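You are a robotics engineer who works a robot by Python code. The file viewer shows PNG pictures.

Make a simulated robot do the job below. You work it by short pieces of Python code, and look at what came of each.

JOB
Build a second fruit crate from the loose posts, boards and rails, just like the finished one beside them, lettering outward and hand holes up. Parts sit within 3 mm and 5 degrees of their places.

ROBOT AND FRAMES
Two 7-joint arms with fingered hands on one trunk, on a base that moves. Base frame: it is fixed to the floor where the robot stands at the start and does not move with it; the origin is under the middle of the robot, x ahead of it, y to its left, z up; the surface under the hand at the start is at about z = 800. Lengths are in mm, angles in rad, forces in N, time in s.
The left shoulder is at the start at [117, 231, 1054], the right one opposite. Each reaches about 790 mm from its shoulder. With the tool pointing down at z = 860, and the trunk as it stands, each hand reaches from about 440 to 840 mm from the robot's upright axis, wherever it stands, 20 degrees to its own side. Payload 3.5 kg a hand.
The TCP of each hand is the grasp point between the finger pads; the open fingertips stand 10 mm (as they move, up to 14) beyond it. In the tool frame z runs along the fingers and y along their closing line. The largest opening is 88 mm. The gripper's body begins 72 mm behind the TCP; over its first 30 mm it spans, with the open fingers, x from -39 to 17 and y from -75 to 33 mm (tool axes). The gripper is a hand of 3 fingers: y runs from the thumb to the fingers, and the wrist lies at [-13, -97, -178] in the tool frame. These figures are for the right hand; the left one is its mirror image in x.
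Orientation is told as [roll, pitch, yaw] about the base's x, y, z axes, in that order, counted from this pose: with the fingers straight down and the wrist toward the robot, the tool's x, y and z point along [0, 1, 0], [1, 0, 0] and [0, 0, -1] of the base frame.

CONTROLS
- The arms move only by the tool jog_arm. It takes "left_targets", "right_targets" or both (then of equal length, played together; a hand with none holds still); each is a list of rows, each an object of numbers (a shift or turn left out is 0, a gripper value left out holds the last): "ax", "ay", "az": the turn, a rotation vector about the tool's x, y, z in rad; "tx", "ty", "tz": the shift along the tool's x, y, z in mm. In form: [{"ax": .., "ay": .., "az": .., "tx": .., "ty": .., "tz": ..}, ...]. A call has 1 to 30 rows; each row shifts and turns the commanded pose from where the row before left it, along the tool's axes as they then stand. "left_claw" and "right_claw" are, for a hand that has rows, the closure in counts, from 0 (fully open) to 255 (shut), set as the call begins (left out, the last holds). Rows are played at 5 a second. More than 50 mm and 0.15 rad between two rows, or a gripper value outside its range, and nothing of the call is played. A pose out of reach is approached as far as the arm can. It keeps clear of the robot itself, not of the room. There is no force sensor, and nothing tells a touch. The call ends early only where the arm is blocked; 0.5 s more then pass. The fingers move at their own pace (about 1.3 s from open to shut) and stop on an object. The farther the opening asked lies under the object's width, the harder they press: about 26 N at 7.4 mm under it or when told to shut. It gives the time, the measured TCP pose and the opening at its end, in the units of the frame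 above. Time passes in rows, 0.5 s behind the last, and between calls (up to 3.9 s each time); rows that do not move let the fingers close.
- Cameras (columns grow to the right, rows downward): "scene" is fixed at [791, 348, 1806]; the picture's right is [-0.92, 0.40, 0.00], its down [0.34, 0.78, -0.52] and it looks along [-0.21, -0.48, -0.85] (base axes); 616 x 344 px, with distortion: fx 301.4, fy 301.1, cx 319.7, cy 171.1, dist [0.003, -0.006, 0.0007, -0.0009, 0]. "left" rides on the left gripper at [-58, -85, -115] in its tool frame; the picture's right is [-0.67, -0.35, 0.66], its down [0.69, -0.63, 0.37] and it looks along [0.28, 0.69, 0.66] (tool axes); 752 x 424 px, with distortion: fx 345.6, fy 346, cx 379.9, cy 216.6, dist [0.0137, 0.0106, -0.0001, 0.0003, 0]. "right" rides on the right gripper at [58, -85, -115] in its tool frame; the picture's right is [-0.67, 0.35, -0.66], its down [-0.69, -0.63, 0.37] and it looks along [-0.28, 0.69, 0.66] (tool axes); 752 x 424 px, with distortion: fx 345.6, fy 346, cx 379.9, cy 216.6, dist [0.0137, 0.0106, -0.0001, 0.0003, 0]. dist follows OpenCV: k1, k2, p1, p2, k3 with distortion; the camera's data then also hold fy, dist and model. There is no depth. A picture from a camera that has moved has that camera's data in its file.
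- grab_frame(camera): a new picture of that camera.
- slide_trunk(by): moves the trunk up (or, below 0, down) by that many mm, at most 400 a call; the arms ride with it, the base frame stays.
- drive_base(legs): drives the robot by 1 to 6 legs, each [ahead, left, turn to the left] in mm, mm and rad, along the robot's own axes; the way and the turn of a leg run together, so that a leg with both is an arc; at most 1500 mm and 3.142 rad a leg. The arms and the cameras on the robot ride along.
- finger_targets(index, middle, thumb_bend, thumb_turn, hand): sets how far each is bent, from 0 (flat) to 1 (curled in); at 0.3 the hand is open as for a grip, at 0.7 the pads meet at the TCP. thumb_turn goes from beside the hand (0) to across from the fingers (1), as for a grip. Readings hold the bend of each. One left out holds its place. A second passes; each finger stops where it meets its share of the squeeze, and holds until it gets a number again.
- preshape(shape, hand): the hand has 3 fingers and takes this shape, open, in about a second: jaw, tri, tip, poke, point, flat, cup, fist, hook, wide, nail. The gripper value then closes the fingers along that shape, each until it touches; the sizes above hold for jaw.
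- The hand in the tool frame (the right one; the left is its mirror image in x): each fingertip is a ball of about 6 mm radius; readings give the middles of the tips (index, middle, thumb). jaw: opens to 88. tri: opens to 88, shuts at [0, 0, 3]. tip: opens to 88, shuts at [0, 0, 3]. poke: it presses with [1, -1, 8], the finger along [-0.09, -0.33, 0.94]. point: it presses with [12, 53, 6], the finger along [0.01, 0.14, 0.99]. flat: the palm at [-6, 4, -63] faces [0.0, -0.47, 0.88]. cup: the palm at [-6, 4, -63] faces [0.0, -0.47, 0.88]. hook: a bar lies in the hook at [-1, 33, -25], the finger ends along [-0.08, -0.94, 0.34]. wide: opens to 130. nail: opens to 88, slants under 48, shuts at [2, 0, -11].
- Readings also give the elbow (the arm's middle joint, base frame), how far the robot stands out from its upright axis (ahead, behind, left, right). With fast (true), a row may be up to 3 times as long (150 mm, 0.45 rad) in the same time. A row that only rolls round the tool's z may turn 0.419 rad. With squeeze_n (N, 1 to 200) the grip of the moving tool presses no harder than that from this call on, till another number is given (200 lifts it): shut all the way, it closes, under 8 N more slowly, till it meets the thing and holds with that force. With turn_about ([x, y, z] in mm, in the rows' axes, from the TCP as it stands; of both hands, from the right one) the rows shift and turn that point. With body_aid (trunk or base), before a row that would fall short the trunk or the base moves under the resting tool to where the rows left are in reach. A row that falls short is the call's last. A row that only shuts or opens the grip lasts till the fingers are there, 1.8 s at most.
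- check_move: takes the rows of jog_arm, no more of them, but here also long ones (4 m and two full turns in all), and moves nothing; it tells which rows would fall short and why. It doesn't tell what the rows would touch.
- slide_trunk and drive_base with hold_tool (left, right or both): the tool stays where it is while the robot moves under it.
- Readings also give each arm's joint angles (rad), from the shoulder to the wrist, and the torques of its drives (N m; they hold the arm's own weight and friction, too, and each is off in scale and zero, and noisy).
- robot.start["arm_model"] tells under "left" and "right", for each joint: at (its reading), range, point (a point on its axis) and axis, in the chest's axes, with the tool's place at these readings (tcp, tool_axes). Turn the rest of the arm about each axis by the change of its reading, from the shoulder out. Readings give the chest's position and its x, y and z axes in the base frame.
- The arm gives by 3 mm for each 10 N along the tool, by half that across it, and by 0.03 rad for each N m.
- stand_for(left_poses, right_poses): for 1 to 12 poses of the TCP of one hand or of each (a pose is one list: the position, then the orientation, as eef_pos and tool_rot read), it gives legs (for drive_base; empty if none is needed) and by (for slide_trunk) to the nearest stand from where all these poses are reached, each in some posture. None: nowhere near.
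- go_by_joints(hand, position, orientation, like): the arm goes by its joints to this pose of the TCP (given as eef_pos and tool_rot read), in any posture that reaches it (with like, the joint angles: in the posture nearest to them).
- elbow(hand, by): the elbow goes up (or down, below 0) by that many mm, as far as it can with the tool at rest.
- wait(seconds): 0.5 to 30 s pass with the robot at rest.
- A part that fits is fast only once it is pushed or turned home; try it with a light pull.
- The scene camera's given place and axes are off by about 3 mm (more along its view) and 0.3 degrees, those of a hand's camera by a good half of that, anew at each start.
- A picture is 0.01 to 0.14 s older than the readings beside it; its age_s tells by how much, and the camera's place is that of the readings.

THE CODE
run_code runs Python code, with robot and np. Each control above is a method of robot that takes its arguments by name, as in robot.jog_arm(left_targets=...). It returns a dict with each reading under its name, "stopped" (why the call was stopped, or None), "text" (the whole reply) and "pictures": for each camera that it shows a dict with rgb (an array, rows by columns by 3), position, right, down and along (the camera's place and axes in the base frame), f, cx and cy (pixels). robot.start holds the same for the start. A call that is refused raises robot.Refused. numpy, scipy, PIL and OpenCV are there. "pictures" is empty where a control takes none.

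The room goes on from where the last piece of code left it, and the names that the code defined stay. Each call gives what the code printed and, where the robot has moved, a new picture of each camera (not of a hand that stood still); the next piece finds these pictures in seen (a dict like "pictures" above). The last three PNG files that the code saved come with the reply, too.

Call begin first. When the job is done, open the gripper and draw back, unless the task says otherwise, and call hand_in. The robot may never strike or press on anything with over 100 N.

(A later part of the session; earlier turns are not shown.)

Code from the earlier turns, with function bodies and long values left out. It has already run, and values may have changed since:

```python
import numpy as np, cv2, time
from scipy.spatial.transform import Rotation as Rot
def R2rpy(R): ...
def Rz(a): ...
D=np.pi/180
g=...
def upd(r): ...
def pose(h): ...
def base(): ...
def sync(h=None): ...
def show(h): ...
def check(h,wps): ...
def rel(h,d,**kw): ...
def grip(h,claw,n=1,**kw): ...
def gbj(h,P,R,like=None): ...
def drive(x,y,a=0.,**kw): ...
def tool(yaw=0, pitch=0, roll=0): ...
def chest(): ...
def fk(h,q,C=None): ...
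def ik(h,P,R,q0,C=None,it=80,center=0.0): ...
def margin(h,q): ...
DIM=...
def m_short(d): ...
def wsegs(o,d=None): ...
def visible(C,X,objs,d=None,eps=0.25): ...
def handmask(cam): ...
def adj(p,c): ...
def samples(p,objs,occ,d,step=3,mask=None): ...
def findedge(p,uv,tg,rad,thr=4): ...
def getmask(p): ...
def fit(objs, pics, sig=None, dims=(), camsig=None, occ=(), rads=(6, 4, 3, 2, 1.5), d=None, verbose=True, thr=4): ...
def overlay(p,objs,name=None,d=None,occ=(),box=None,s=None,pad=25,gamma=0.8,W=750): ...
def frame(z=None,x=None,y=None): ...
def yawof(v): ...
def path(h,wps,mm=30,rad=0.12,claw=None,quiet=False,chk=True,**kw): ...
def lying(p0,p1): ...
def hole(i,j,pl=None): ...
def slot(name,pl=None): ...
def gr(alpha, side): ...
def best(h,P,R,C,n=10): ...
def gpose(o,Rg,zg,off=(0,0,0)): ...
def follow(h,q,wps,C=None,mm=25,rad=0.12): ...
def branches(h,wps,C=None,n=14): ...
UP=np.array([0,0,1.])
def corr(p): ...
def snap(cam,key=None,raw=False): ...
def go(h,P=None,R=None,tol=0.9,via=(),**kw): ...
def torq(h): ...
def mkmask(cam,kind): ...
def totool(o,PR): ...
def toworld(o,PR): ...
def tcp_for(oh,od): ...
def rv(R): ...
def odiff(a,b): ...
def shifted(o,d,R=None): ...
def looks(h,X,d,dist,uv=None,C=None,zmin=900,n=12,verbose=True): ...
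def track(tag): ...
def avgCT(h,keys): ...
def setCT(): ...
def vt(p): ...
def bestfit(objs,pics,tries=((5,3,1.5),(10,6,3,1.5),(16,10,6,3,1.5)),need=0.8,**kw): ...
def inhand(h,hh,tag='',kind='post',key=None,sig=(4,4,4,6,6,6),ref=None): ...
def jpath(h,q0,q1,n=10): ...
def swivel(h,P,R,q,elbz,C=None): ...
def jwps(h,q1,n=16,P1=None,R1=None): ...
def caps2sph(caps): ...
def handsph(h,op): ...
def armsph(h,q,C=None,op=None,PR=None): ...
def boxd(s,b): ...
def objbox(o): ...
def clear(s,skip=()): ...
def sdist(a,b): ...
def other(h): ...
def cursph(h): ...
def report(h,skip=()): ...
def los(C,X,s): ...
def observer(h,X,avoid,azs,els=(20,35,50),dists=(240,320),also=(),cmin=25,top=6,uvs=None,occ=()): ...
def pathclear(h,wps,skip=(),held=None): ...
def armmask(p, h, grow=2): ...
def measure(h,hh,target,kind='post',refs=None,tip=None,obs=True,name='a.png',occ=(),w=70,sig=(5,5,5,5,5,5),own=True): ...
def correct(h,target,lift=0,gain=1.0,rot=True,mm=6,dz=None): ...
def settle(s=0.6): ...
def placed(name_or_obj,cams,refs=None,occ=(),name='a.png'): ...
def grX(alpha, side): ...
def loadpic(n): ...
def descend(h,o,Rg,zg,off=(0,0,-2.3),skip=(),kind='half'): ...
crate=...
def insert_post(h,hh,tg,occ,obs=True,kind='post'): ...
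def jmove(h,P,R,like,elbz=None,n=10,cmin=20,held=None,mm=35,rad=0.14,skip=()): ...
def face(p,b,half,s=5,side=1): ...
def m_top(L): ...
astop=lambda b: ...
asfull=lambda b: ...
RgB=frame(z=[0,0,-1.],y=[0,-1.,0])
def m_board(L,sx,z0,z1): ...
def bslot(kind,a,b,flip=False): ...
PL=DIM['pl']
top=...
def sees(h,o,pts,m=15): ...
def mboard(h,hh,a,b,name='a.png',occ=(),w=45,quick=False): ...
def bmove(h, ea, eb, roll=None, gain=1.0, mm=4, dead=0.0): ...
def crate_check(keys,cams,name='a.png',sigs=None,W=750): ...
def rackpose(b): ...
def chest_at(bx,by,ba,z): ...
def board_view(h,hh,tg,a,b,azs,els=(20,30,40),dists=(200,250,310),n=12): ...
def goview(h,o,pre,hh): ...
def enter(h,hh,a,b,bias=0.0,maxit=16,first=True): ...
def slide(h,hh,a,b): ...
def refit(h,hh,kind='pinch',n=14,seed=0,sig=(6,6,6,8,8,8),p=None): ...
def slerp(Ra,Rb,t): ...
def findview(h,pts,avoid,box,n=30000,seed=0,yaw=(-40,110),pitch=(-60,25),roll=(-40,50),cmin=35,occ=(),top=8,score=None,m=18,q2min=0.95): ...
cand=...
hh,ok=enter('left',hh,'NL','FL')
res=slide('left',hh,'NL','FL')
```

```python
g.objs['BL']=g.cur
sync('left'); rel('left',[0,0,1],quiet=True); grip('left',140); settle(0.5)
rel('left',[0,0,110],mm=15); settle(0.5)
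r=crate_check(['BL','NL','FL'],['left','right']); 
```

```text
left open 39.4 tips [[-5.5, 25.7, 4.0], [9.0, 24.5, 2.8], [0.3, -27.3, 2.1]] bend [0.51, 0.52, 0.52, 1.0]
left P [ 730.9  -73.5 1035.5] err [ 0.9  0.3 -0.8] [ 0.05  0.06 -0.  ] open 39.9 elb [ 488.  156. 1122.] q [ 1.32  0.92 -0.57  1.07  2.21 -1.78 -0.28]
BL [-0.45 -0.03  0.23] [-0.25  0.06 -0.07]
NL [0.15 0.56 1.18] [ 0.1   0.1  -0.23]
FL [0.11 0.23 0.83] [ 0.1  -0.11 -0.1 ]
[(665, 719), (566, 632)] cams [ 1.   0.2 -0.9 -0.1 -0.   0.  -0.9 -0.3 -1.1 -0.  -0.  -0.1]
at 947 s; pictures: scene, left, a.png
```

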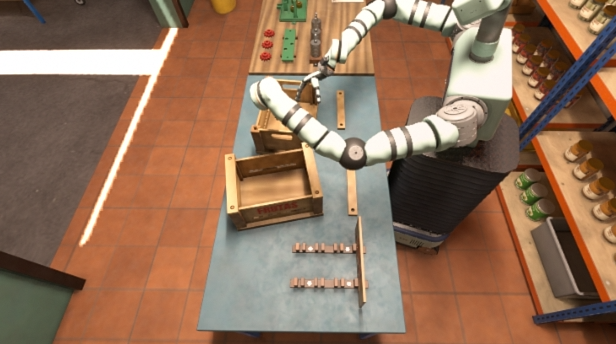

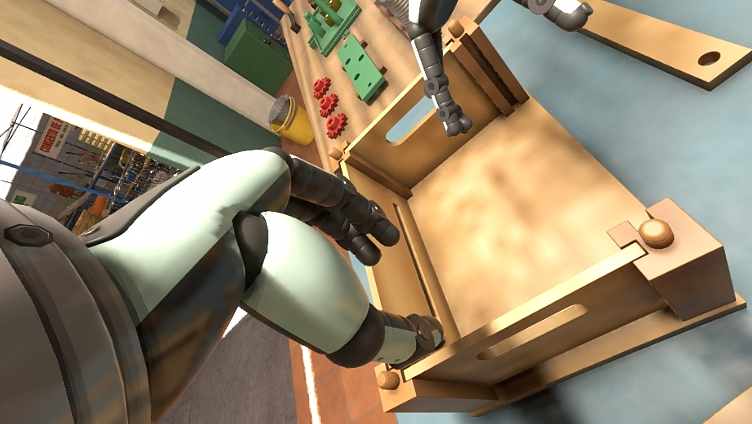

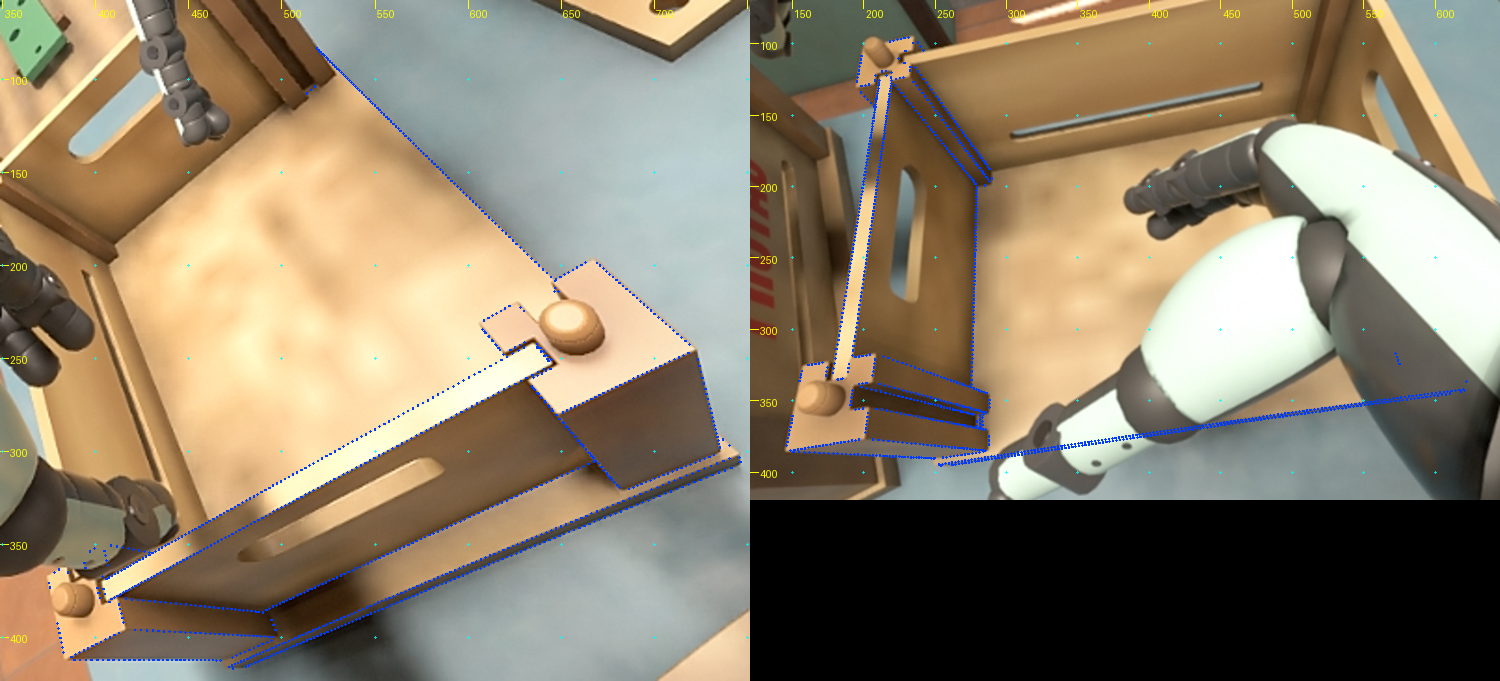

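```python
g.objs.update({k:v for k,v in r.items() if k in('BL',)})
sync()
w=[(g.cmd['right'][0]+[-40,-50,100],None),([470,-380,1160],tool(-5))]
print(pathclear('right',w)); path('right',w,mm=40,rad=0.14)
w=[(g.cmd['left'][0]+[0,0,60],None),([600,-30,1130],tool(-108))]
print(pathclear('left',w)); path('left',w,mm=40,rad=0.14)
L1=g.objs['L1']
Rg180=Rz(np.pi)@RgB
Pp,Rp=gpose(rackpose(L1),Rg180,102); print(Pp,R2rpy(Rp)/D)
qn=np.array(g.st['left_joint angles'])
for bx,by,ba,cz in [(40,150,0,1140),(40,100,0,1140),(40,50,0,1140),(0,100,0,1140),(0,150,0,1140),(-40,150,0,1140),(0,200,0,1140),(0,250,0,1140),(0,150,0,1081),(0,250,0,1081),(0,300,-20,1140),(0,380,-30,1140)]:
    C=chest_at(bx,by,ba,cz); out=[]
    for dz in (150,0):
        q,ok=ik('left',Pp+dz*UP,Rp,np.r_[qn[:6],-1.9],C,center=0.3); pts=fk('left',q,C)[2]
        out.append((ok,round(float(margin('left',q)),2),q.round(2).tolist(),pts[3].round(0).tolist()))
    print(bx,by,ba,cz); [print('   ',o) for o in out]
```

```text
path clear 70 (NR), other arm 113
70.20029891229734
right P [ 468.5 -379.2 1159.9] err [-1.5  0.8 -0.1] [-0.29 -0.03 -0.29] open 81.3 elb [ 183. -600. 1302.] q [ 2.1   1.23 -1.34  2.03  2.03 -1.6   1.58]
path clear 92 (crate), other arm 296
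91.96009157669917
left P [ 597.7  -32.6 1131.1] err [-2.3 -2.6  1.1] [-0.14 -0.07  0.21] open 39.9 elb [ 458.  230. 1166.] q [ 1.34  1.21 -0.55  1.51  2.79 -2.09 -0.09]
[464.542 384.497 910.655] [  0.008  -1.709 179.669]
40 150 0 1140
    (False, 0.03, [2.51, 0.87, -2.43, 1.48, 2.83, -2.23, -1.88], [323.0, 462.0, 1371.0])
    (False, 0.03, [1.61, 1.05, -1.59, 1.6, 2.83, -2.12, -1.61], [368.0, 559.0, 1175.0])
40 100 0 1140
    (False, 0.03, [2.53, 0.93, -2.54, 1.47, 2.83, -2.25, -1.99], [315.0, 430.0, 1371.0])
    (False, 0.03, [1.63, 1.15, -1.67, 1.59, 2.83, -2.13, -1.73], [350.0, 530.0, 1186.0])
40 50 0 1140
    (False, 0.03, [2.49, 1.04, -2.54, 1.46, 2.83, -2.29, -2.04], [308.0, 413.0, 1360.0])
    (False, 0.03, [1.64, 1.23, -1.73, 1.56, 2.83, -2.16, -1.84], [332.0, 498.0, 1194.0])
0 100 0 1140
    (False, 0.03, [2.48, 0.79, -2.54, 1.24, 2.83, -2.4, -1.96], [297.0, 394.0, 1363.0])
    (False, 0.03, [1.61, 1.04, -1.63, 1.37, 2.83, -2.27, -1.73], [329.0, 507.0, 1174.0])
0 150 0 1140
    (False, 0.03, [2.53, 0.67, -2.54, 1.23, 2.83, -2.39, -1.89], [295.0, 404.0, 1373.0])
    (False, 0.03, [1.6, 0.95, -1.56, 1.37, 2.83, -2.26, -1.61], [344.0, 535.0, 1163.0])
-40 150 0 1140
    (False, 0.03, [2.48, 0.54, -2.54, 1.01, 2.83, -2.55, -1.83], [269.0, 371.0, 1359.0])
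    (False, 0.03, [1.59, 0.82, -1.52, 1.1, 2.83, -2.45, -1.59], [320.0, 503.0, 1151.0])
0 200 0 1140
    (False, 0.03, [2.49, 0.66, -2.38, 1.22, 2.83, -2.39, -1.74], [302.0, 450.0, 1366.0])
    (False, 0.03, [1.57, 0.84, -1.47, 1.35, 2.83, -2.28, -1.48], [358.0, 558.0, 1149.0])
0 250 0 1140
    (False, 0.03, [2.4, 0.65, -2.17, 1.19, 2.83, -2.41, -1.57], [316.0, 498.0, 1349.0])
    (False, 0.03, [1.55, 0.71, -1.38, 1.29, 2.83, -2.32, -1.36], [370.0, 575.0, 1133.0])
0 150 0 1081
    (False, 0.03, [2.85, 0.6, -2.54, 1.25, 2.83, -2.46, -1.85], [259.0, 371.0, 1360.0])
    (False, 0.03, [1.97, 1.05, -1.83, 1.51, 2.83, -2.19, -1.67], [350.0, 536.0, 1178.0])
0 250 0 1081
    (False, 0.03, [2.94, 0.28, -2.54, 1.12, 2.83, -2.51, -1.73], [233.0, 372.0, 1353.0])
    (False, 0.03, [1.85, 0.84, -1.56, 1.44, 2.83, -2.23, -1.39], [383.0, 585.0, 1141.0])
0 300 -20 1140
    (False, 0.03, [2.31, 1.18, -2.11, 1.61, 2.83, -2.13, -1.47], [391.0, 582.0, 1326.0])
    (False, 0.03, [1.4, 1.16, -1.34, 1.69, 2.83, -2.01, -1.35], [433.0, 618.0, 1146.0])
0 380 -30 1140
    (False, 0.03, [2.12, 1.31, -1.85, 1.69, 2.83, -2.06, -1.26], [445.0, 626.0, 1290.0])
    (True, 0.06, [1.28, 1.21, -1.21, 1.75, 2.8, -1.94, -1.22], [475.0, 639.0, 1132.0])
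at 954 s; pictures: scene, right, left
```

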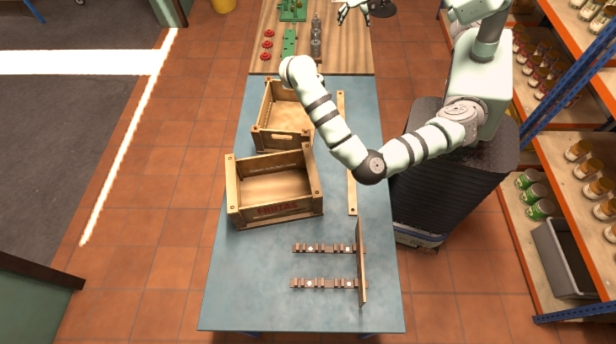

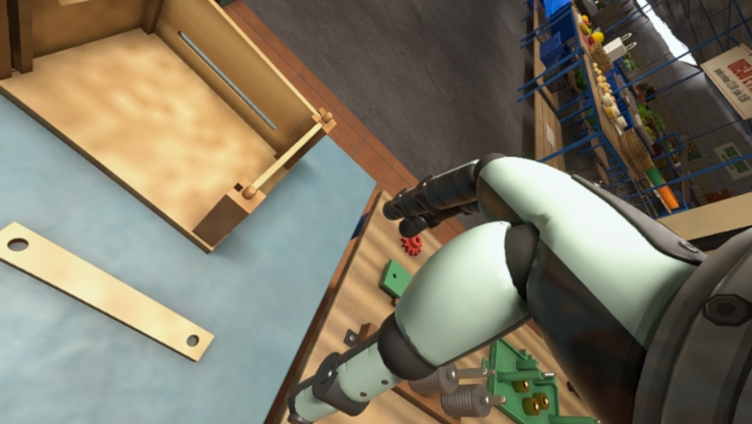

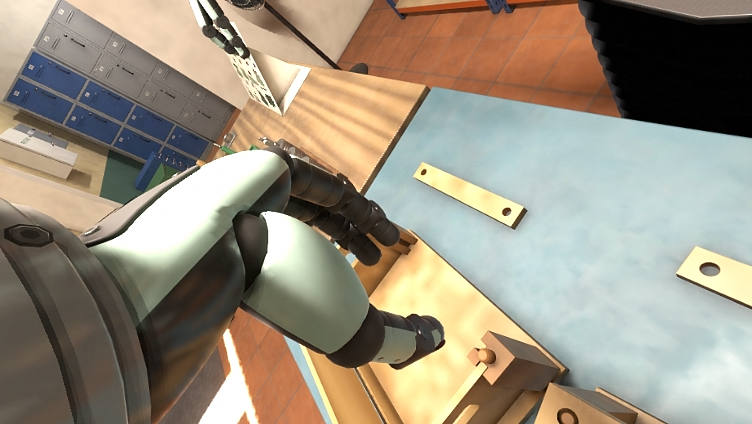

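```python
np.set_printoptions(legacy='1.25') if False else None
for bx,by,cz in [(30,150,1140),(0,150,1140),(0,100,1140),(0,200,1140),(30,150,1100),(30,150,1180)]:
    C=chest_at(bx,by,0,cz)
    q,ok=ik('left',Pp,Rp,[1.5,1.05,-1.2,1.6,0.0,2.1,1.5],C,center=0.3)
    w=[(Pp+40*UP,Rp),(Pp+130*UP,Rp)]+[(Pp+np.array([k*20,0,160]),tool(180-k*45)) for k in range(1,5)]
    qs,at=follow('left',q,w,C)
    print(bx,by,cz,ok,q.round(2),fk('left',q,C)[2][3].round(0))
    if qs is None: print('  fails',at); continue
    print('  margin %.2f'%min(margin('left',x) for x in qs))
    if bx==30 and cz==1140:
        for a in at: print('     ',a.round(2),fk('left',a,C)[2][3].round(0))
```

```text
30 150 1140 True [ 1.67  1.02 -1.68  1.55 -1.63  2.08  0.05] [ 364.  549. 1185.]
  margin 0.41
      [ 1.76  1.06 -1.71  1.57 -1.6   2.15  0.02] [ 358.  550. 1211.]
      [ 2.    1.1  -1.8   1.55 -1.57  2.35 -0.12] [ 343.  543. 1268.]
      [ 2.3   0.94 -2.08  1.6  -1.79  2.37 -0.87] [ 337.  488. 1331.]
      [ 2.37  0.99 -2.07  1.83 -2.02  2.12 -1.28] [ 320.  497. 1346.]
      [ 2.31  1.21 -1.95  2.05 -2.24  1.78 -1.7 ] [ 294.  555. 1327.]
      [ 2.1   1.45 -1.74  2.07 -2.13  1.27 -2.34] [ 262.  614. 1284.]
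0 150 1140 True [ 1.7   0.94 -1.75  1.38 -1.63  2.13 -0.07] [ 347.  526. 1187.]
  margin 0.42
0 100 1140 True [ 1.7   1.03 -1.79  1.37 -1.67  2.16 -0.2 ] [ 332.  499. 1192.]
  margin 0.39
0 200 1140 True [ 1.71  0.83 -1.71  1.35 -1.59  2.1   0.03] [ 361.  548. 1181.]
  margin 0.42
30 150 1100 True [ 1.79  1.11 -1.68  1.64 -1.61  2.13  0.07] [ 366.  559. 1168.]
  margin 0.34
30 150 1180 True [ 1.55  0.93 -1.69  1.43 -1.66  2.03  0.01] [ 360.  535. 1200.]
  margin 0.44
at 954 s; pictures: none, as the robot has not moved
```

```python
b=base(); drive(20,b[1],b[2]); b=base(); drive(b[0],b[1],0.); drive(20,150,0.)
show('left'); show('right'); report('left'); report('right')
C=chest(); Pq=np.array([520,390,1140.]); Rq=tool(90)
q,ok=ik('left',Pq,Rq,[2.3,1.0,-2.0,1.8,-2.0,2.1,-1.3],C,center=0.3); print(ok,q.round(2),fk('left',q)[2][3].round(0))
qa=np.array(g.st['left_joint angles'])
for t in np.linspace(0,1,11):
    qq=qa+(q-qa)*t; P,R,pts,_=fk('left',qq); s=armsph('left',qq); print(round(t,1),P.round(0),'elb',pts[3].round(0),'clear %.0f'%clear(s)[0],'other %.0f'%sdist(s,cursph('right')))
```

```text
base [  12.277 -123.447   -0.32 ]
base [  21.199 -126.248    0.006]
base [ 17.981 152.538  -0.004]
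left P [ 505.8  405.9 1131.1] err [0. 0. 0.] [0. 0. 0.] open 39.9 elb [ 292.  612. 1167.] q [ 1.34  1.22 -0.55  1.51  2.79 -2.09 -0.09]
right P [ 490.3   36.1 1160.5] err [0. 0. 0.] [0. 0. 0.] open 81.3 elb [ 288. -265. 1304.] q [ 2.1   1.23 -1.34  2.03  2.02 -1.59  1.58]
left clear 201 (L1), other arm 293
right clear 212 (crate), other arm 293
True [ 2.47  0.93 -2.11  1.58 -2.03  2.25 -1.58] [ 293.  478. 1367.]
0.0 [ 502.  408. 1132.] elb [ 293.  616. 1163.] clear 201 other 296
0.1 [ 581.  383. 1135.] elb [ 306.  603. 1179.] clear 224 other 274
0.2 [ 661.  368. 1171.] elb [ 317.  588. 1196.] clear 236 other 266
0.3 [ 712.  339. 1242.] elb [ 324.  574. 1215.] clear 268 other 255
0.4 [ 711.  278. 1318.] elb [ 329.  559. 1236.] clear 282 other 221
0.5 [ 661.  194. 1349.] elb [ 331.  545. 1257.] clear 299 other 157
0.6 [ 591.  128. 1309.] elb [ 330.  530. 1279.] clear 289 other 75
0.7 [ 537.  121. 1219.] elb [ 326.  516. 1302.] clear 225 other 45
0.8 [ 516.  185. 1137.] elb [ 318.  503. 1324.] clear 163 other 104
0.9 [ 519.  290. 1108.] elb [ 307.  490. 1346.] clear 169 other 185
1.0 [ 520.  390. 1140.] elb [ 293.  478. 1367.] clear 211 other 186
at 961 s; pictures: scene, right, left
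```

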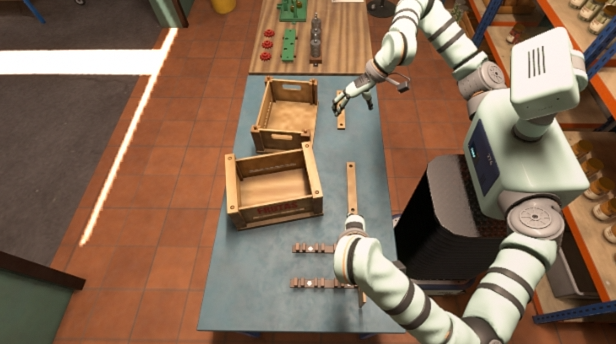

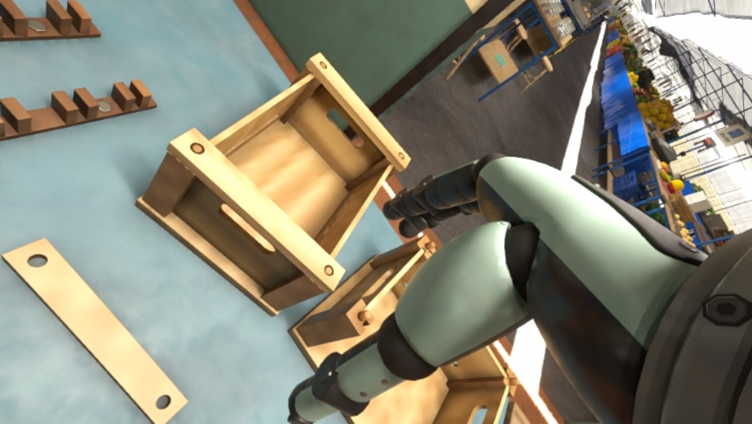

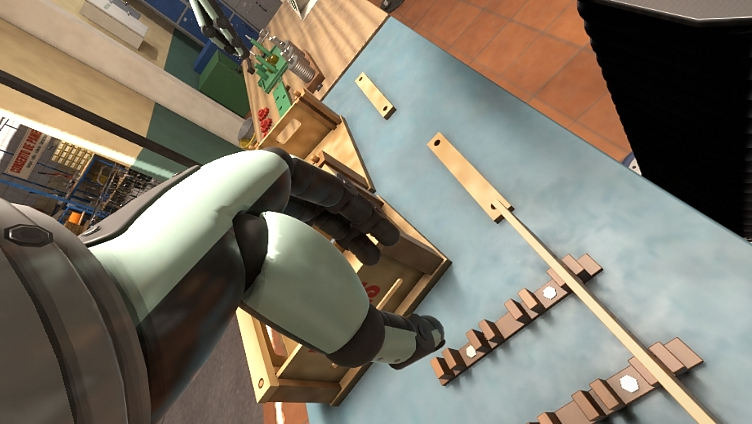

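```python
sync(); path('right',[([470,-150,1160],tool(0))],mm=45,rad=0.14)
q1=q.copy()
qm=qa+(q1-qa)*0.55; Pm,Rm=fk('left',qm)[:2]
try:
    gbj('left',Pm,Rm,like=qm); report('left')
    gbj('left',Pq,Rq,like=q1); report('left')
except robot.Refused as e: print('refused',e)
```

```text
right P [ 471.5 -149.8 1159.6] err [ 1.5  0.2 -0.4] [ 0.06 -0.23  0.32] open 81.3 elb [ 166. -357. 1267.] q [ 1.97  1.75 -1.31  2.11  2.09 -1.59  1.32]
left P [ 626.4  151.4 1338.9] err [ 0.2 -0.8  0.5] [ 0.13  0.23 -0.04] open 39.1 elb [ 325.  536. 1273.] q [ 2.01  1.08 -1.45  1.56  0.2   0.3  -0.95]
left clear 315 (L1), other arm 280
left P [ 520.1  389.3 1140.5] err [ 0.1 -0.7  0.5] [-0.34  0.11 -0.07] open 39.1 elb [ 286.  478. 1369.] q [ 2.51  0.95 -2.14  1.59 -2.01  2.23 -1.59]
left clear 212 (L1), other arm 344
at 971 s; pictures: scene, right, left
```

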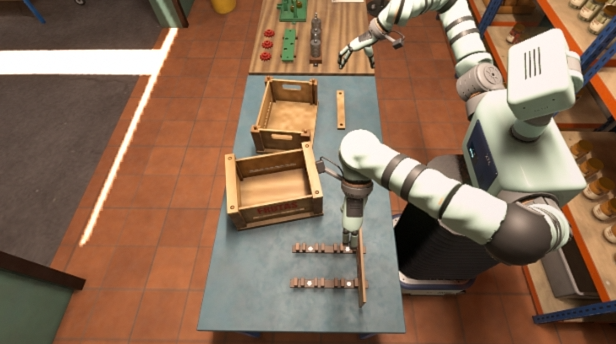

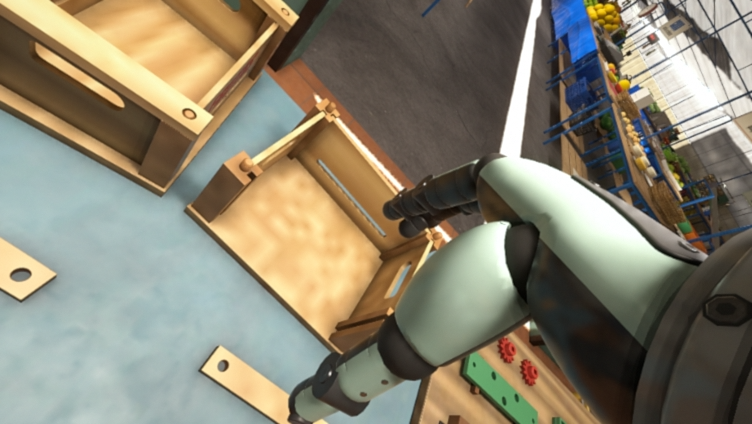

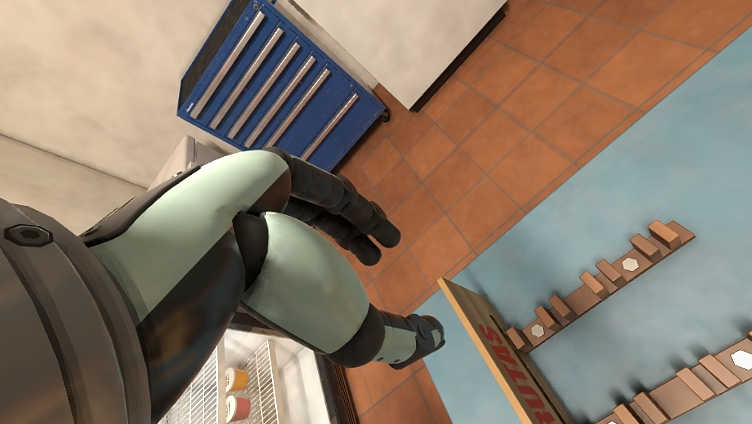

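```python
sync()
w=[(Pp+np.array([20,0,170]),tool(135)),(Pp+120*UP,Rp),(Pp+55*UP,Rp)]
print(check('left',w+[(Pp,Rp),(Pp+40*UP,Rp)])); pathclear('left',w,skip=['L1'])
go('left',*w[-1],via=w[:-1],mm=25,rad=0.12); report('left')
Rg=Rg180
p=snap('left'); p['mask']=mkmask('left','mid')
o,_,_=bestfit([L1],[p],sig=[[4,4,1.5,3,3,2]],tries=((8,5,3,1.5),(16,10,6,3,1.5))); print(o[0][1].round(1),rv(o[0][2]).round(1),g.frac,g.inl)
overlay(p,o,'a.png')
```

```text
every row is in reach
left fingertips at the last pose, as now bent (base frame): [[561.0, 178.0, 947.0], [554.0, 165.0, 948.0], [606.0, 152.0, 947.0]]
path clear 132 (rack), other arm 343
left P [462.2 383.5 966.3] err [-2.3 -1.   0.6] [ 0.01 -0.16 -0.3 ] open 39.1 elb [ 342.  539. 1227.] q [ 1.82  1.02 -1.77  1.5  -1.59  2.18 -0.05]
left clear 36 (L1), other arm 449
[462.2 383.9 805.3] [ 1.5  0.7 89.5] 0.622356495468278 [(np.int64(206), 331)]
at 979 s; pictures: scene, left, a.png
```

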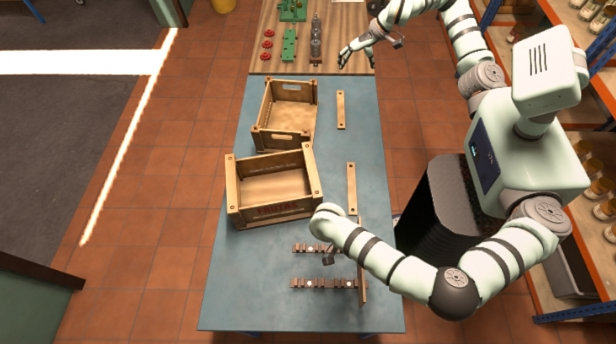

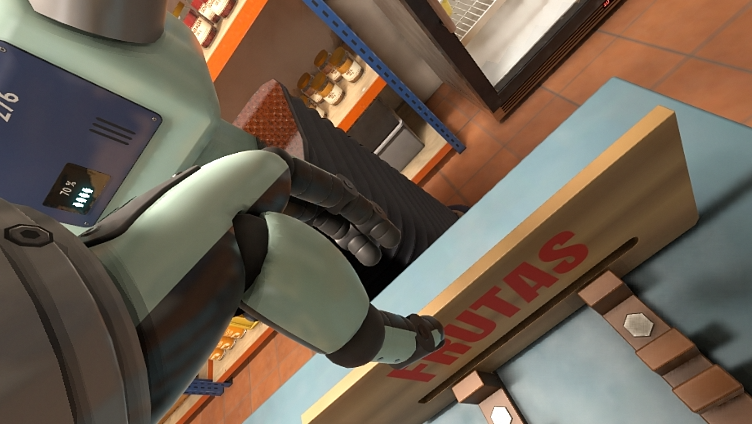

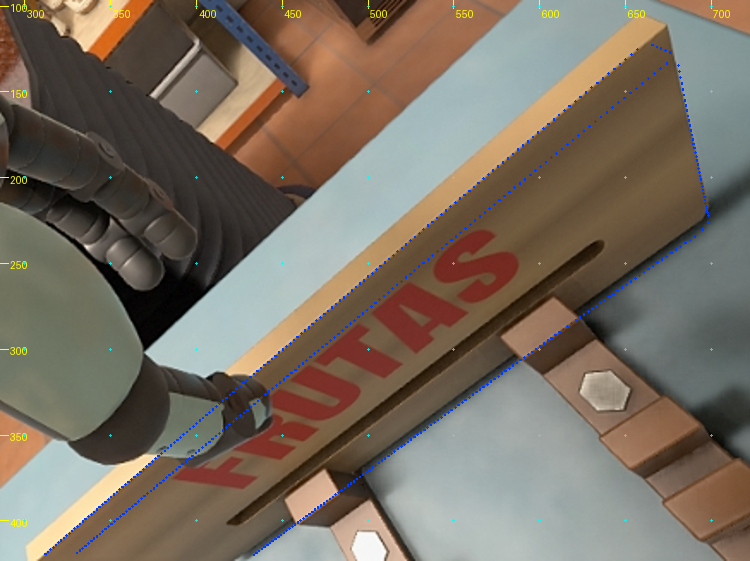

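```python
def multifit(o0,p,sig,n=16,seed=0,dp=3,dr=1.5,occ=(),need=0.88):
    rng=np.random.default_rng(seed); best=None
    for k in range(n):
        o=o0 if k==0 else (o0[0],o0[1]+rng.normal(0,dp,3)*(np.array(sig[:3])>0),Rot.from_rotvec(rng.normal(0,dr,3)*(np.array(sig[3:])>0)*D).as_matrix()@o0[2])
        r,_,_=bestfit([o],[p],sig=[sig],tries=((12,7,4,2,1.5),),occ=occ)
        if best is None or g.frac>best[0]: best=(g.frac,r[0])
        if g.frac>need: break
    g.frac=best[0]; print('frac %.2f'%best[0],best[1][1].round(1),rv(best[1][2]).round(1)); return best[1]
ob=multifit(L1,p,[5,5,4,3,3,2]); print('top',(ob[1]+ob[2][:,2]*DIM['Bh']).round(1))
overlay(p,[ob],'a.png')
```

```text
frac 0.90 [463.7 385.3 810. ] [-2.2 -0.5 90.4]
top [460.2 387.6 926.2]
at 979 s; pictures: a.png
```

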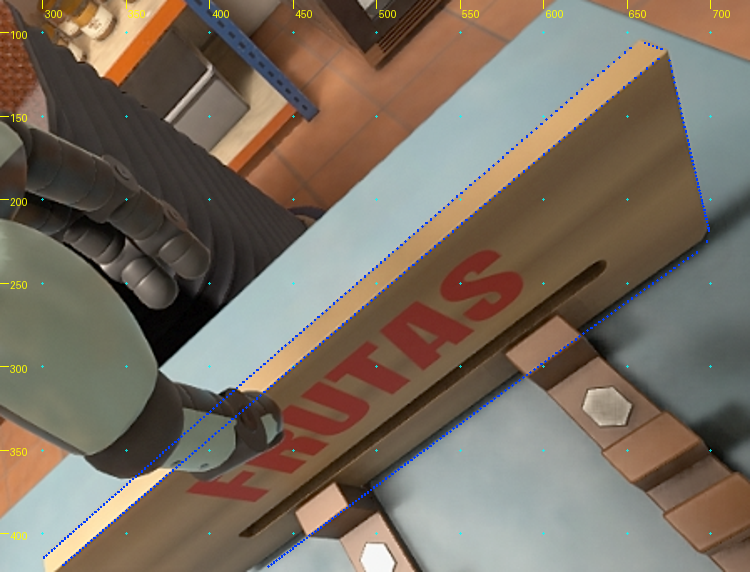

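```python
Bt=astop(ob); print(Bt[0],Bt[1].round(1),rv(Bt[2]).round(1))
hh=descend('left',Bt,Rg,102,off=(0,0,0),skip=['L1'],kind='mid')
print(hh[1].round(1),rv(hh[2]@Rg).round(2)); show('left')
p=snap('left'); p['mask']=mkmask('left','mid'); ob2=multifit(asfull(toworld(hh,vt(p))),p,[3,3,3,2,2,2]); h2=totool(ob2,vt(p)); print('tcp in part',(-h2[2].T@h2[1]).round(1))
overlay(p,[ob2],'a.png')
```

```text
longtop [463.7 385.3 810. ] [-2.2 -0.5 90.4]
to go [  0.4   1.3 -26.4] frac 0.98
to go [1.4 1.2 0.4] frac 1.00
to go [-0.5  1.  -1.3] frac 0.99
tcp in part frame [  0.9   0.9 101.4]
left clear 77 (rack), other arm 471
[  1.   -1.7 101.4] [0.42 0.04 0.33]
left P [459.8 388.1 909.8] err [-1.2 -1.5 -0.1] [0.1  0.4  0.36] open 39.1 elb [ 342.  552. 1200.] q [ 1.69  1.04 -1.72  1.54 -1.58  1.99  0.06]
frac 0.91 [461.9 386.7 809.1] [-0.4 -0.3 89.9]
tcp in part [  1.2  -0.5 102.7]
at 988 s; pictures: scene, left, a.png
```

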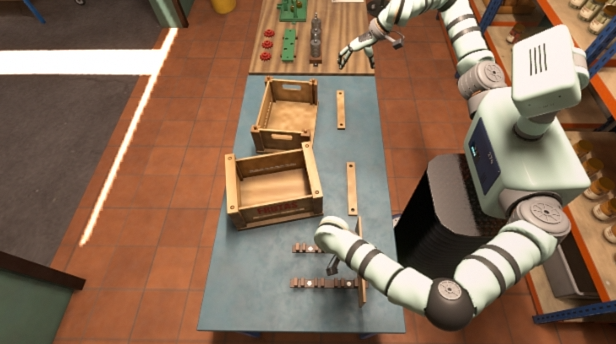

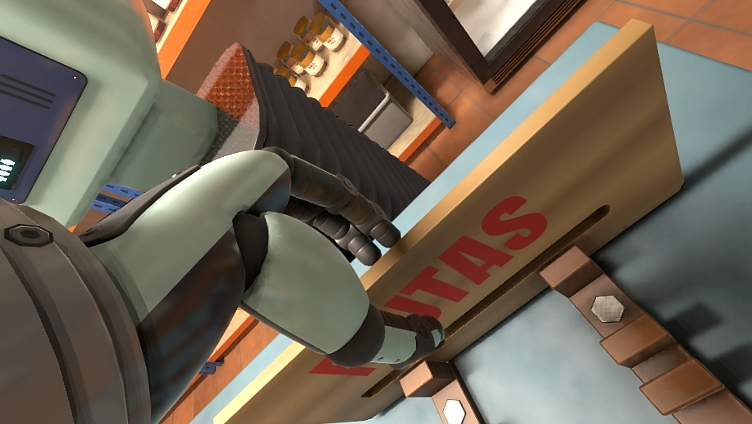

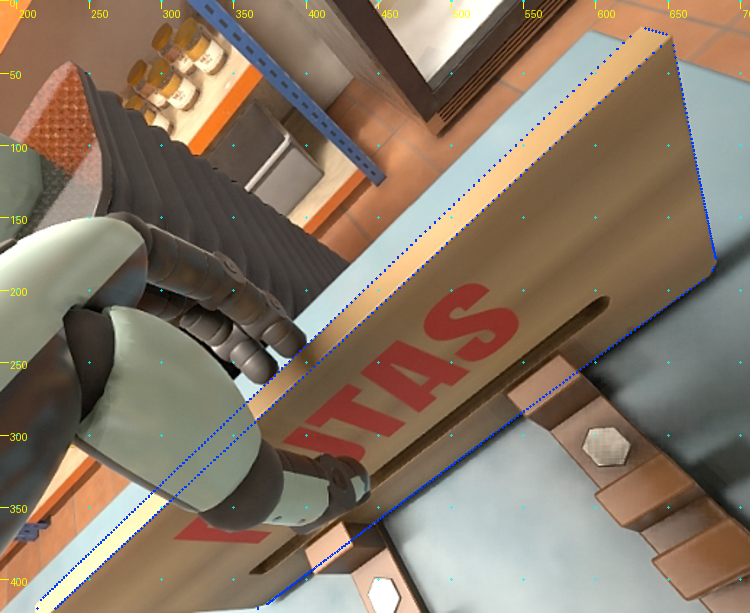

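```python
hh=h2
grip('left',255,squeeze_n=10); settle(0.5)
sync('left'); rel('left',[0,0,8],mm=4,quiet=True); settle(0.5)
hh=refit('left',hh)
rel('left',[0,0,27],mm=8,quiet=True); settle(1.0)
hh=refit('left',hh); settle(2.0)
hh=refit('left',hh)
overlay(g.last,[toworld(hh,vt(g.last))],'a.png'); show('left')
```

```text
left open 3.6 tips [[-4.9, 4.0, 4.0], [9.0, 5.9, 2.4], [-0.6, -12.0, 2.2]] bend [0.7, 0.7, 0.65, 1.0]
frac 0.92 held [  2.3   2.6 103.6] [-2.52  0.88  1.09] tcp in part [  0.7   2.  103.7] open 1.1
frac 0.99 held [  0.3  -5.9 102.3] [ 1.92 -1.13  4.74] tcp in part [  1.9   2.6 102.4] open 1.1
frac 0.99 held [  0.3  -6.2 102.1] [ 2.03 -1.11  4.52] tcp in part [  2.    2.6 102.3] open 0.9
left P [461.5 389.3 945.5] err [1.7 1.  0.6] [-0.    0.   -0.06] open 0.9 elb [ 337.  553. 1217.] q [ 1.76  1.07 -1.72  1.56 -1.58  2.07  0.04]
at 1002 s; pictures: scene, left, a.png
```

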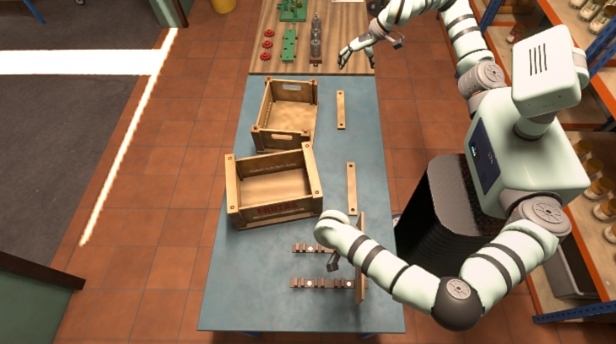

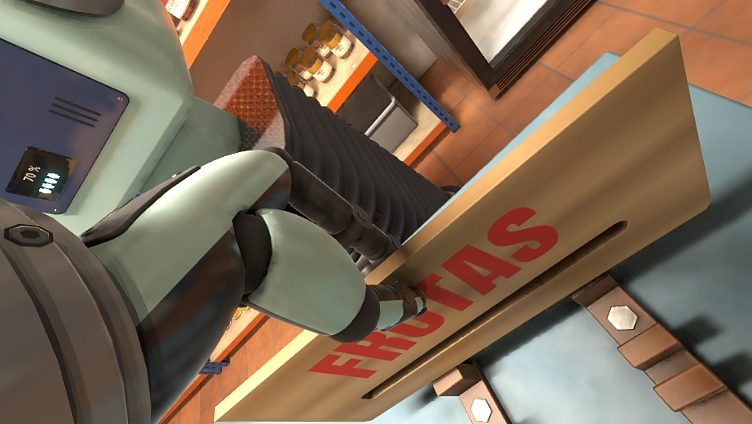

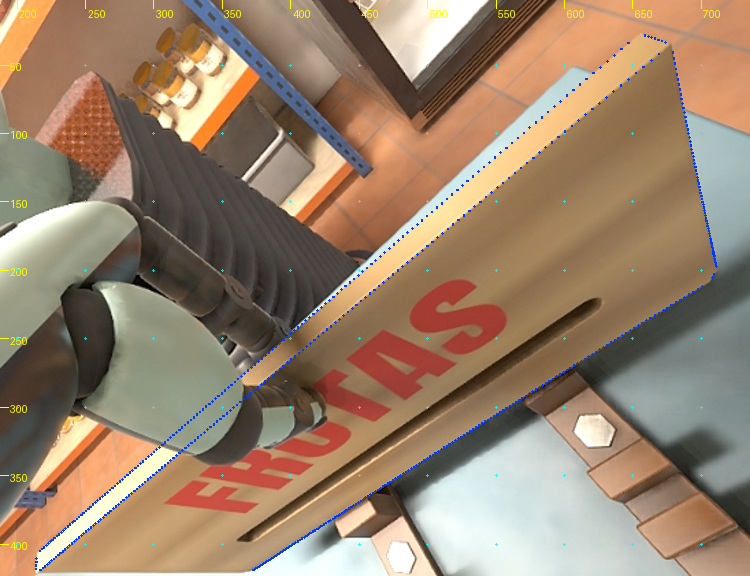

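```python
g.objs.pop('L1')
P,R=g.cmd['left']
w=[(P+[0,0,35],R)]+[(P+np.array([k*20,0,45]),Rz(-k*45*D)@R) for k in range(1,5)]
print(check('left',w)); pathclear('left',w,held=hh)
path('left',w[:3],mm=12,rad=0.07); settle(0.5); hh=refit('left',hh); report('left')
```

```text
every row is in reach
left fingertips at the last pose, as now bent (base frame): [[654.0, 128.0, 986.0], [662.0, 140.0, 987.0], [642.0, 139.0, 988.0]]
path clear 46 (table), other arm 351
left P [500.8 388.1 989.5] err [ 1.  -0.2 -0.4] [-0.17 -0.17 -0.29] open 1.0 elb [ 334.  500. 1300.] q [ 2.14  0.96 -2.03  1.82 -2.06  1.98 -1.12]
frac 0.96 held [ -0.7  -7.6 102.3] [ 2.68 -1.7   4.5 ] tcp in part [  1.9   2.9 102.5] open 1.0
left clear 157 (rack), other arm 352
at 1011 s; pictures: scene, left
```

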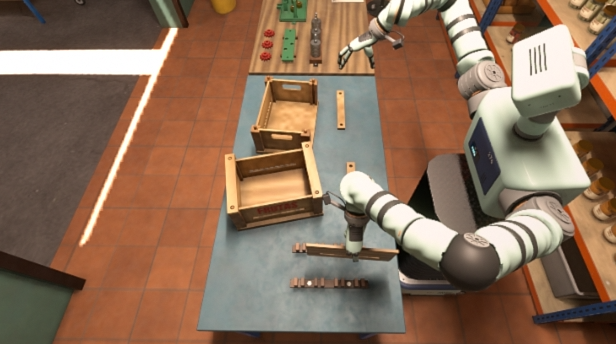

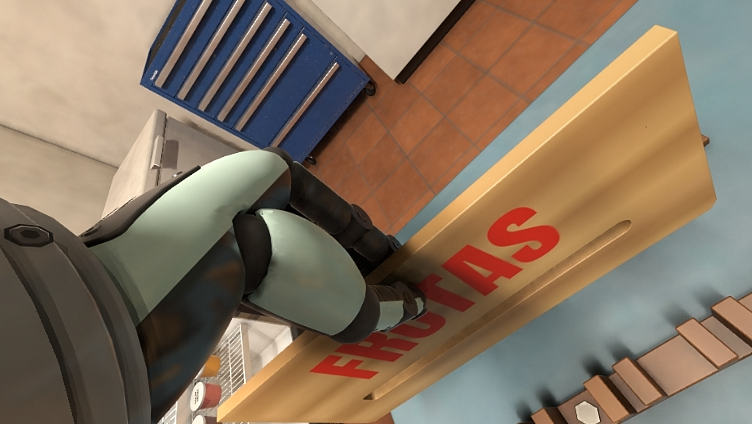

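```python
path('left',w[3:],mm=12,rad=0.07); settle(0.5); hh=refit('left',hh)
P,R=g.cmd['left']; path('left',[([580,P[1],1120],R)],mm=15); settle(0.5); hh=refit('left',hh); report('left')
tg=bslot('long','NR','NL'); print(tg[1].round(1),rv(tg[2]).round(1))
cur=toworld(hh,pose('left')); print('board x axis',cur[2][:,0].round(2),'slot x axis',tg[2][:,0].round(2))
```

```text
left P [542.4 388.6 988.5] err [ 2.6  0.4 -1.4] [-0.17  0.05 -0.31] open 1.3 elb [ 270.  594. 1287.] q [ 2.1   1.33 -2.03  2.05 -2.24  1.02 -2.07]
frac 0.97 held [  0.2  -6.9 102.3] [ 2.28 -1.11  4.49] tcp in part [  1.7   2.9 102.5] open 1.3
left P [ 582.6  389.2 1119.9] err [ 2.6  0.9 -0.1] [-0.29  0.05 -0.19] open 1.3 elb [ 262.  576. 1323.] q [ 2.29  1.3  -1.93  1.76 -1.87  1.21 -2.54]
frac 0.96 held [ -0.6  -6.8 102.7] [ 2.33 -1.66  5.21] tcp in part [  1.9   2.7 102.8] open 1.5
left clear 230 (crate), other arm 391
[ 628.6 -195.   817. ] [ 0.   0.  85.1]
board x axis [-0.07 -1.    0.02] slot x axis [0.09 1.   0.  ]
at 1023 s; pictures: scene, left
```

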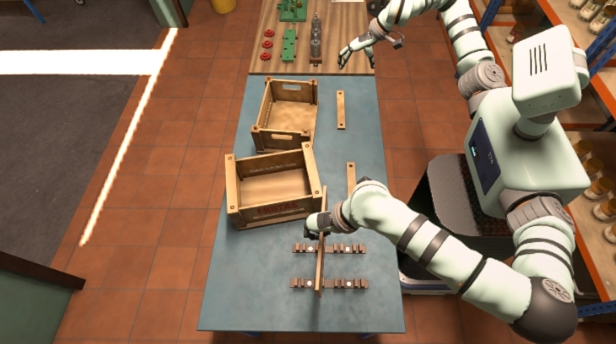

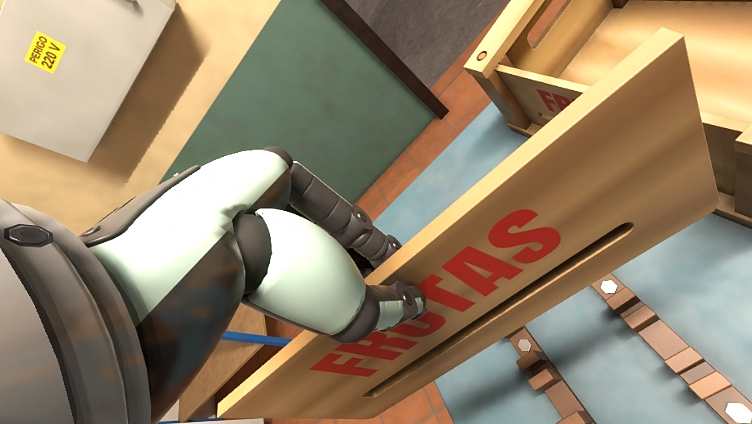

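```python
hh=(hh[0],hh[1],hh[2]@Rz(np.pi)); Rg=RgB
upd(robot.elbow(hand='left',by=-90)); sync(); show('left')
drive(25,-340,0.)
hh=refit('left',hh); show('left'); show('right'); report('left'); report('right')
Ph,Rh=tcp_for(hh,shifted(tg,[0,0,PL+32])); print(Ph,(R2rpy(Rh)/D).round(1), check('left',[(Ph+40*UP,Rh),(Ph,Rh),tcp_for(hh,tg)]))
pathclear('left',[(Ph+40*UP,Rh),(Ph,Rh)],held=hh)
```

```text
left P [ 582.6  389.8 1119.5] err [0. 0. 0.] [0. 0. 0.] open 2.0 elb [ 289.  600. 1241.] q [ 1.74  1.29 -1.17  1.76 -2.26  1.65 -2.73]
base [  24.149 -357.172   -0.003]
frac 0.96 held [ -7.7  -7.5 102.1] [ 2.69 -5.07  3.88] tcp in part [ -1.   -2.5 102.6] open 2.0
left P [ 592.6 -116.9 1122. ] err [0. 0. 0.] [0. 0. 0.] open 2.0 elb [ 297.   95. 1238.] q [ 1.74  1.29 -1.17  1.76 -2.26  1.65 -2.73]
right P [ 478.5 -655.9 1160.1] err [0. 0. 0.] [0. 0. 0.] open 81.3 elb [ 172. -853. 1269.] q [ 2.    1.75 -1.35  2.11  2.08 -1.58  1.33]
left clear 166 (NL), other arm 390
right clear 181 (shafts), other arm 390
[ 630.997 -196.188 1070.815] [ 5.  -2.9 -1.1] every row is in reach
left fingertips at the last pose, as now bent (base frame): [[497.0, -443.0, 913.0], [505.0, -430.0, 916.0], [486.0, -432.0, 914.0]]
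path clear 17 (NL), other arm 322
at 1031 s; pictures: scene, right, left
```

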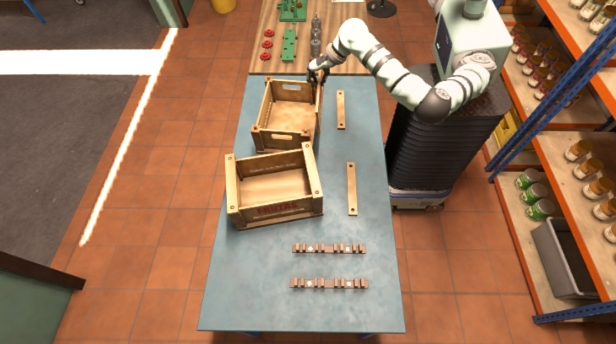

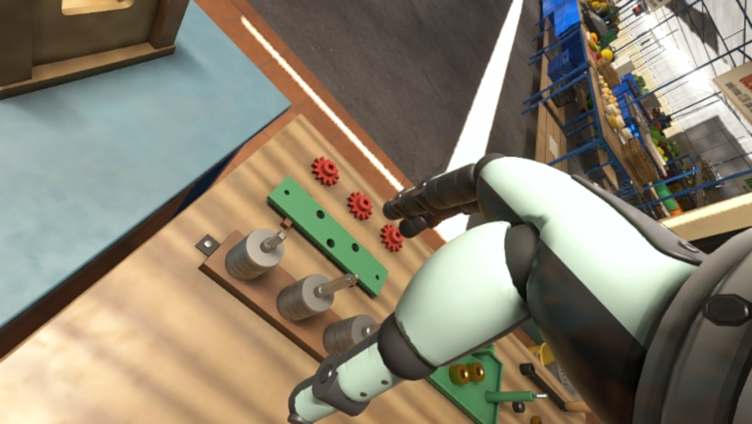

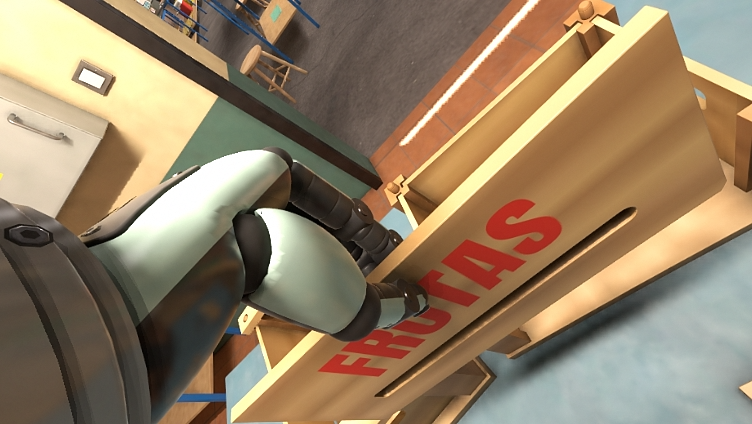

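```python
go('left',Ph,Rh,via=[(Ph+40*UP,Rh)],mm=12,rad=0.05); report('left'); hh=refit('left',hh)
Ps,Rs=tcp_for(hh,tg); qs_,_=ik('left',Ps,Rs,g.st['left_joint angles']); print(qs_.round(2))
avoid=np.vstack([cursph('left'),armsph('left',qs_,op=40)])
g.objs['held']=toworld(hh,pose('left'))
pts=[top('NR'),top('NL'),top('NR')+30*UP,top('NL')+30*UP]
cand=findview('right',pts,avoid,([470,-520,930],[760,-300,1130]),n=90000,q2min=0.45,top=10,yaw=(-10,130),score=lambda c: np.linalg.norm(c-top('NL'))*0.6+np.linalg.norm(c-top('NR'))*0.4+0.6*abs(c[0]-600))
g.objs.pop('held')
for i,oo in enumerate(cand):
    print(i,check('right',[(oo['P']+[-30,-50,80],oo['R']),(oo['P'],oo['R'])])[:100].replace('\n',' '))
```

```text
left P [ 632.9 -197.  1070.1] err [ 1.9 -0.8 -0.7] [ 0.4  -0.3   0.27] open 1.9 elb [ 351.   37. 1222.] q [ 1.75  1.02 -1.28  1.68 -2.48  1.6  -2.56]
left clear 153 (NL), other arm 329
frac 0.97 held [ -6.1 -10.3 102.7] [ 4.43 -4.12  5.46] tcp in part [ -0.7  -2.1 103.4] open 1.9
[ 1.47  0.94 -1.36  1.71 -2.74  1.39 -2.25]
0 score 314 clear 40 P [ 700. -339. 1012.] rpy [-36. -50. 107.] cam [ 618. -466.  986.] [ 1.58  0.52 -1.69  0.66  0.25  1.19  0.45]
1 score 319 clear 48 P [ 695. -367.  999.] rpy [-34. -45.  88.] cam [ 579. -466.  983.] [ 1.43  0.78 -1.39  1.21  0.34  0.47  0.51]
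2 score 335 clear 49 P [ 731. -381.  967.] rpy [  3. -45.  64.] cam [ 620. -486.  990.] [ 1.59  0.5  -1.9   0.56  0.41  1.02  0.95]
3 score 335 clear 61 P [ 706. -378.  980.] rpy [ -5. -46.  76.] cam [ 606. -493.  995.] [ 1.63  0.59 -1.88  0.75  0.39  1.04  0.8 ]
4 score 338 clear 43 P [ 696. -388.  958.] rpy [ 17. -42.  50.] cam [ 583. -486.  995.] [ 1.61  0.7  -1.87  0.98  0.6   0.77  0.98]
5 score 340 clear 37 P [ 704. -387. 1011.] rpy [-35. -57. 100.] cam [ 608. -501.  973.] [ 1.44  0.65 -1.48  0.82  0.23  1.1   0.44]
6 score 354 clear 43 P [ 671. -381. 1032.] rpy [-36. -54. 102.] cam [ 577. -498.  998.] [ 1.47  0.81 -1.49  1.14  0.32  0.9   0.42]
7 score 371 clear 62 P [ 725. -409.  971.] rpy [-15. -39.  82.] cam [ 622. -521.  991.] [ 1.65  0.57 -1.99  0.63  0.35  1.09  0.74]
8 score 371 clear 48 P [ 681. -402. 1026.] rpy [ -8. -60.  81.] cam [ 585. -520. 1005.] [ 1.53  0.76 -1.66  0.96  0.39  1.12  0.62]
9 score 374 clear 49 P [ 715. -403. 1002.] rpy [-34. -49. 102.] cam [ 625. -525.  978.] [ 1.55  0.59 -1.72  0.61  0.23  1.27  0.43]
0 every row is in reach right fingertips at the last pose, as now bent (base frame): [[503.0, -558.0, 
1 every row is in reach right fingertips at the last pose, as now bent (base frame): [[500.0, -582.0, 
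2 every row is in reach right fingertips at the last pose, as now bent (base frame): [[537.0, -618.0, 
3 every row is in reach right fingertips at the last pose, as now bent (base frame): [[510.0, -600.0, 
4 every row is in reach right fingertips at the last pose, as now bent (base frame): [[508.0, -616.0, 
5 every row is in reach right fingertips at the last pose, as now bent (base frame): [[490.0, -609.0, 
6 every row is in reach right fingertips at the last pose, as now bent (base frame): [[462.0, -587.0, 
7 every row is in reach right fingertips at the last pose, as now bent (base frame): [[514.0, -632.0, 
8 every row is in reach right fingertips at the last pose, as now bent (base frame): [[469.0, -618.0, 
9 every row is in reach right fingertips at the last pose, as now bent (base frame): [[493.0, -622.0,
at 1038 s; pictures: scene, left
```

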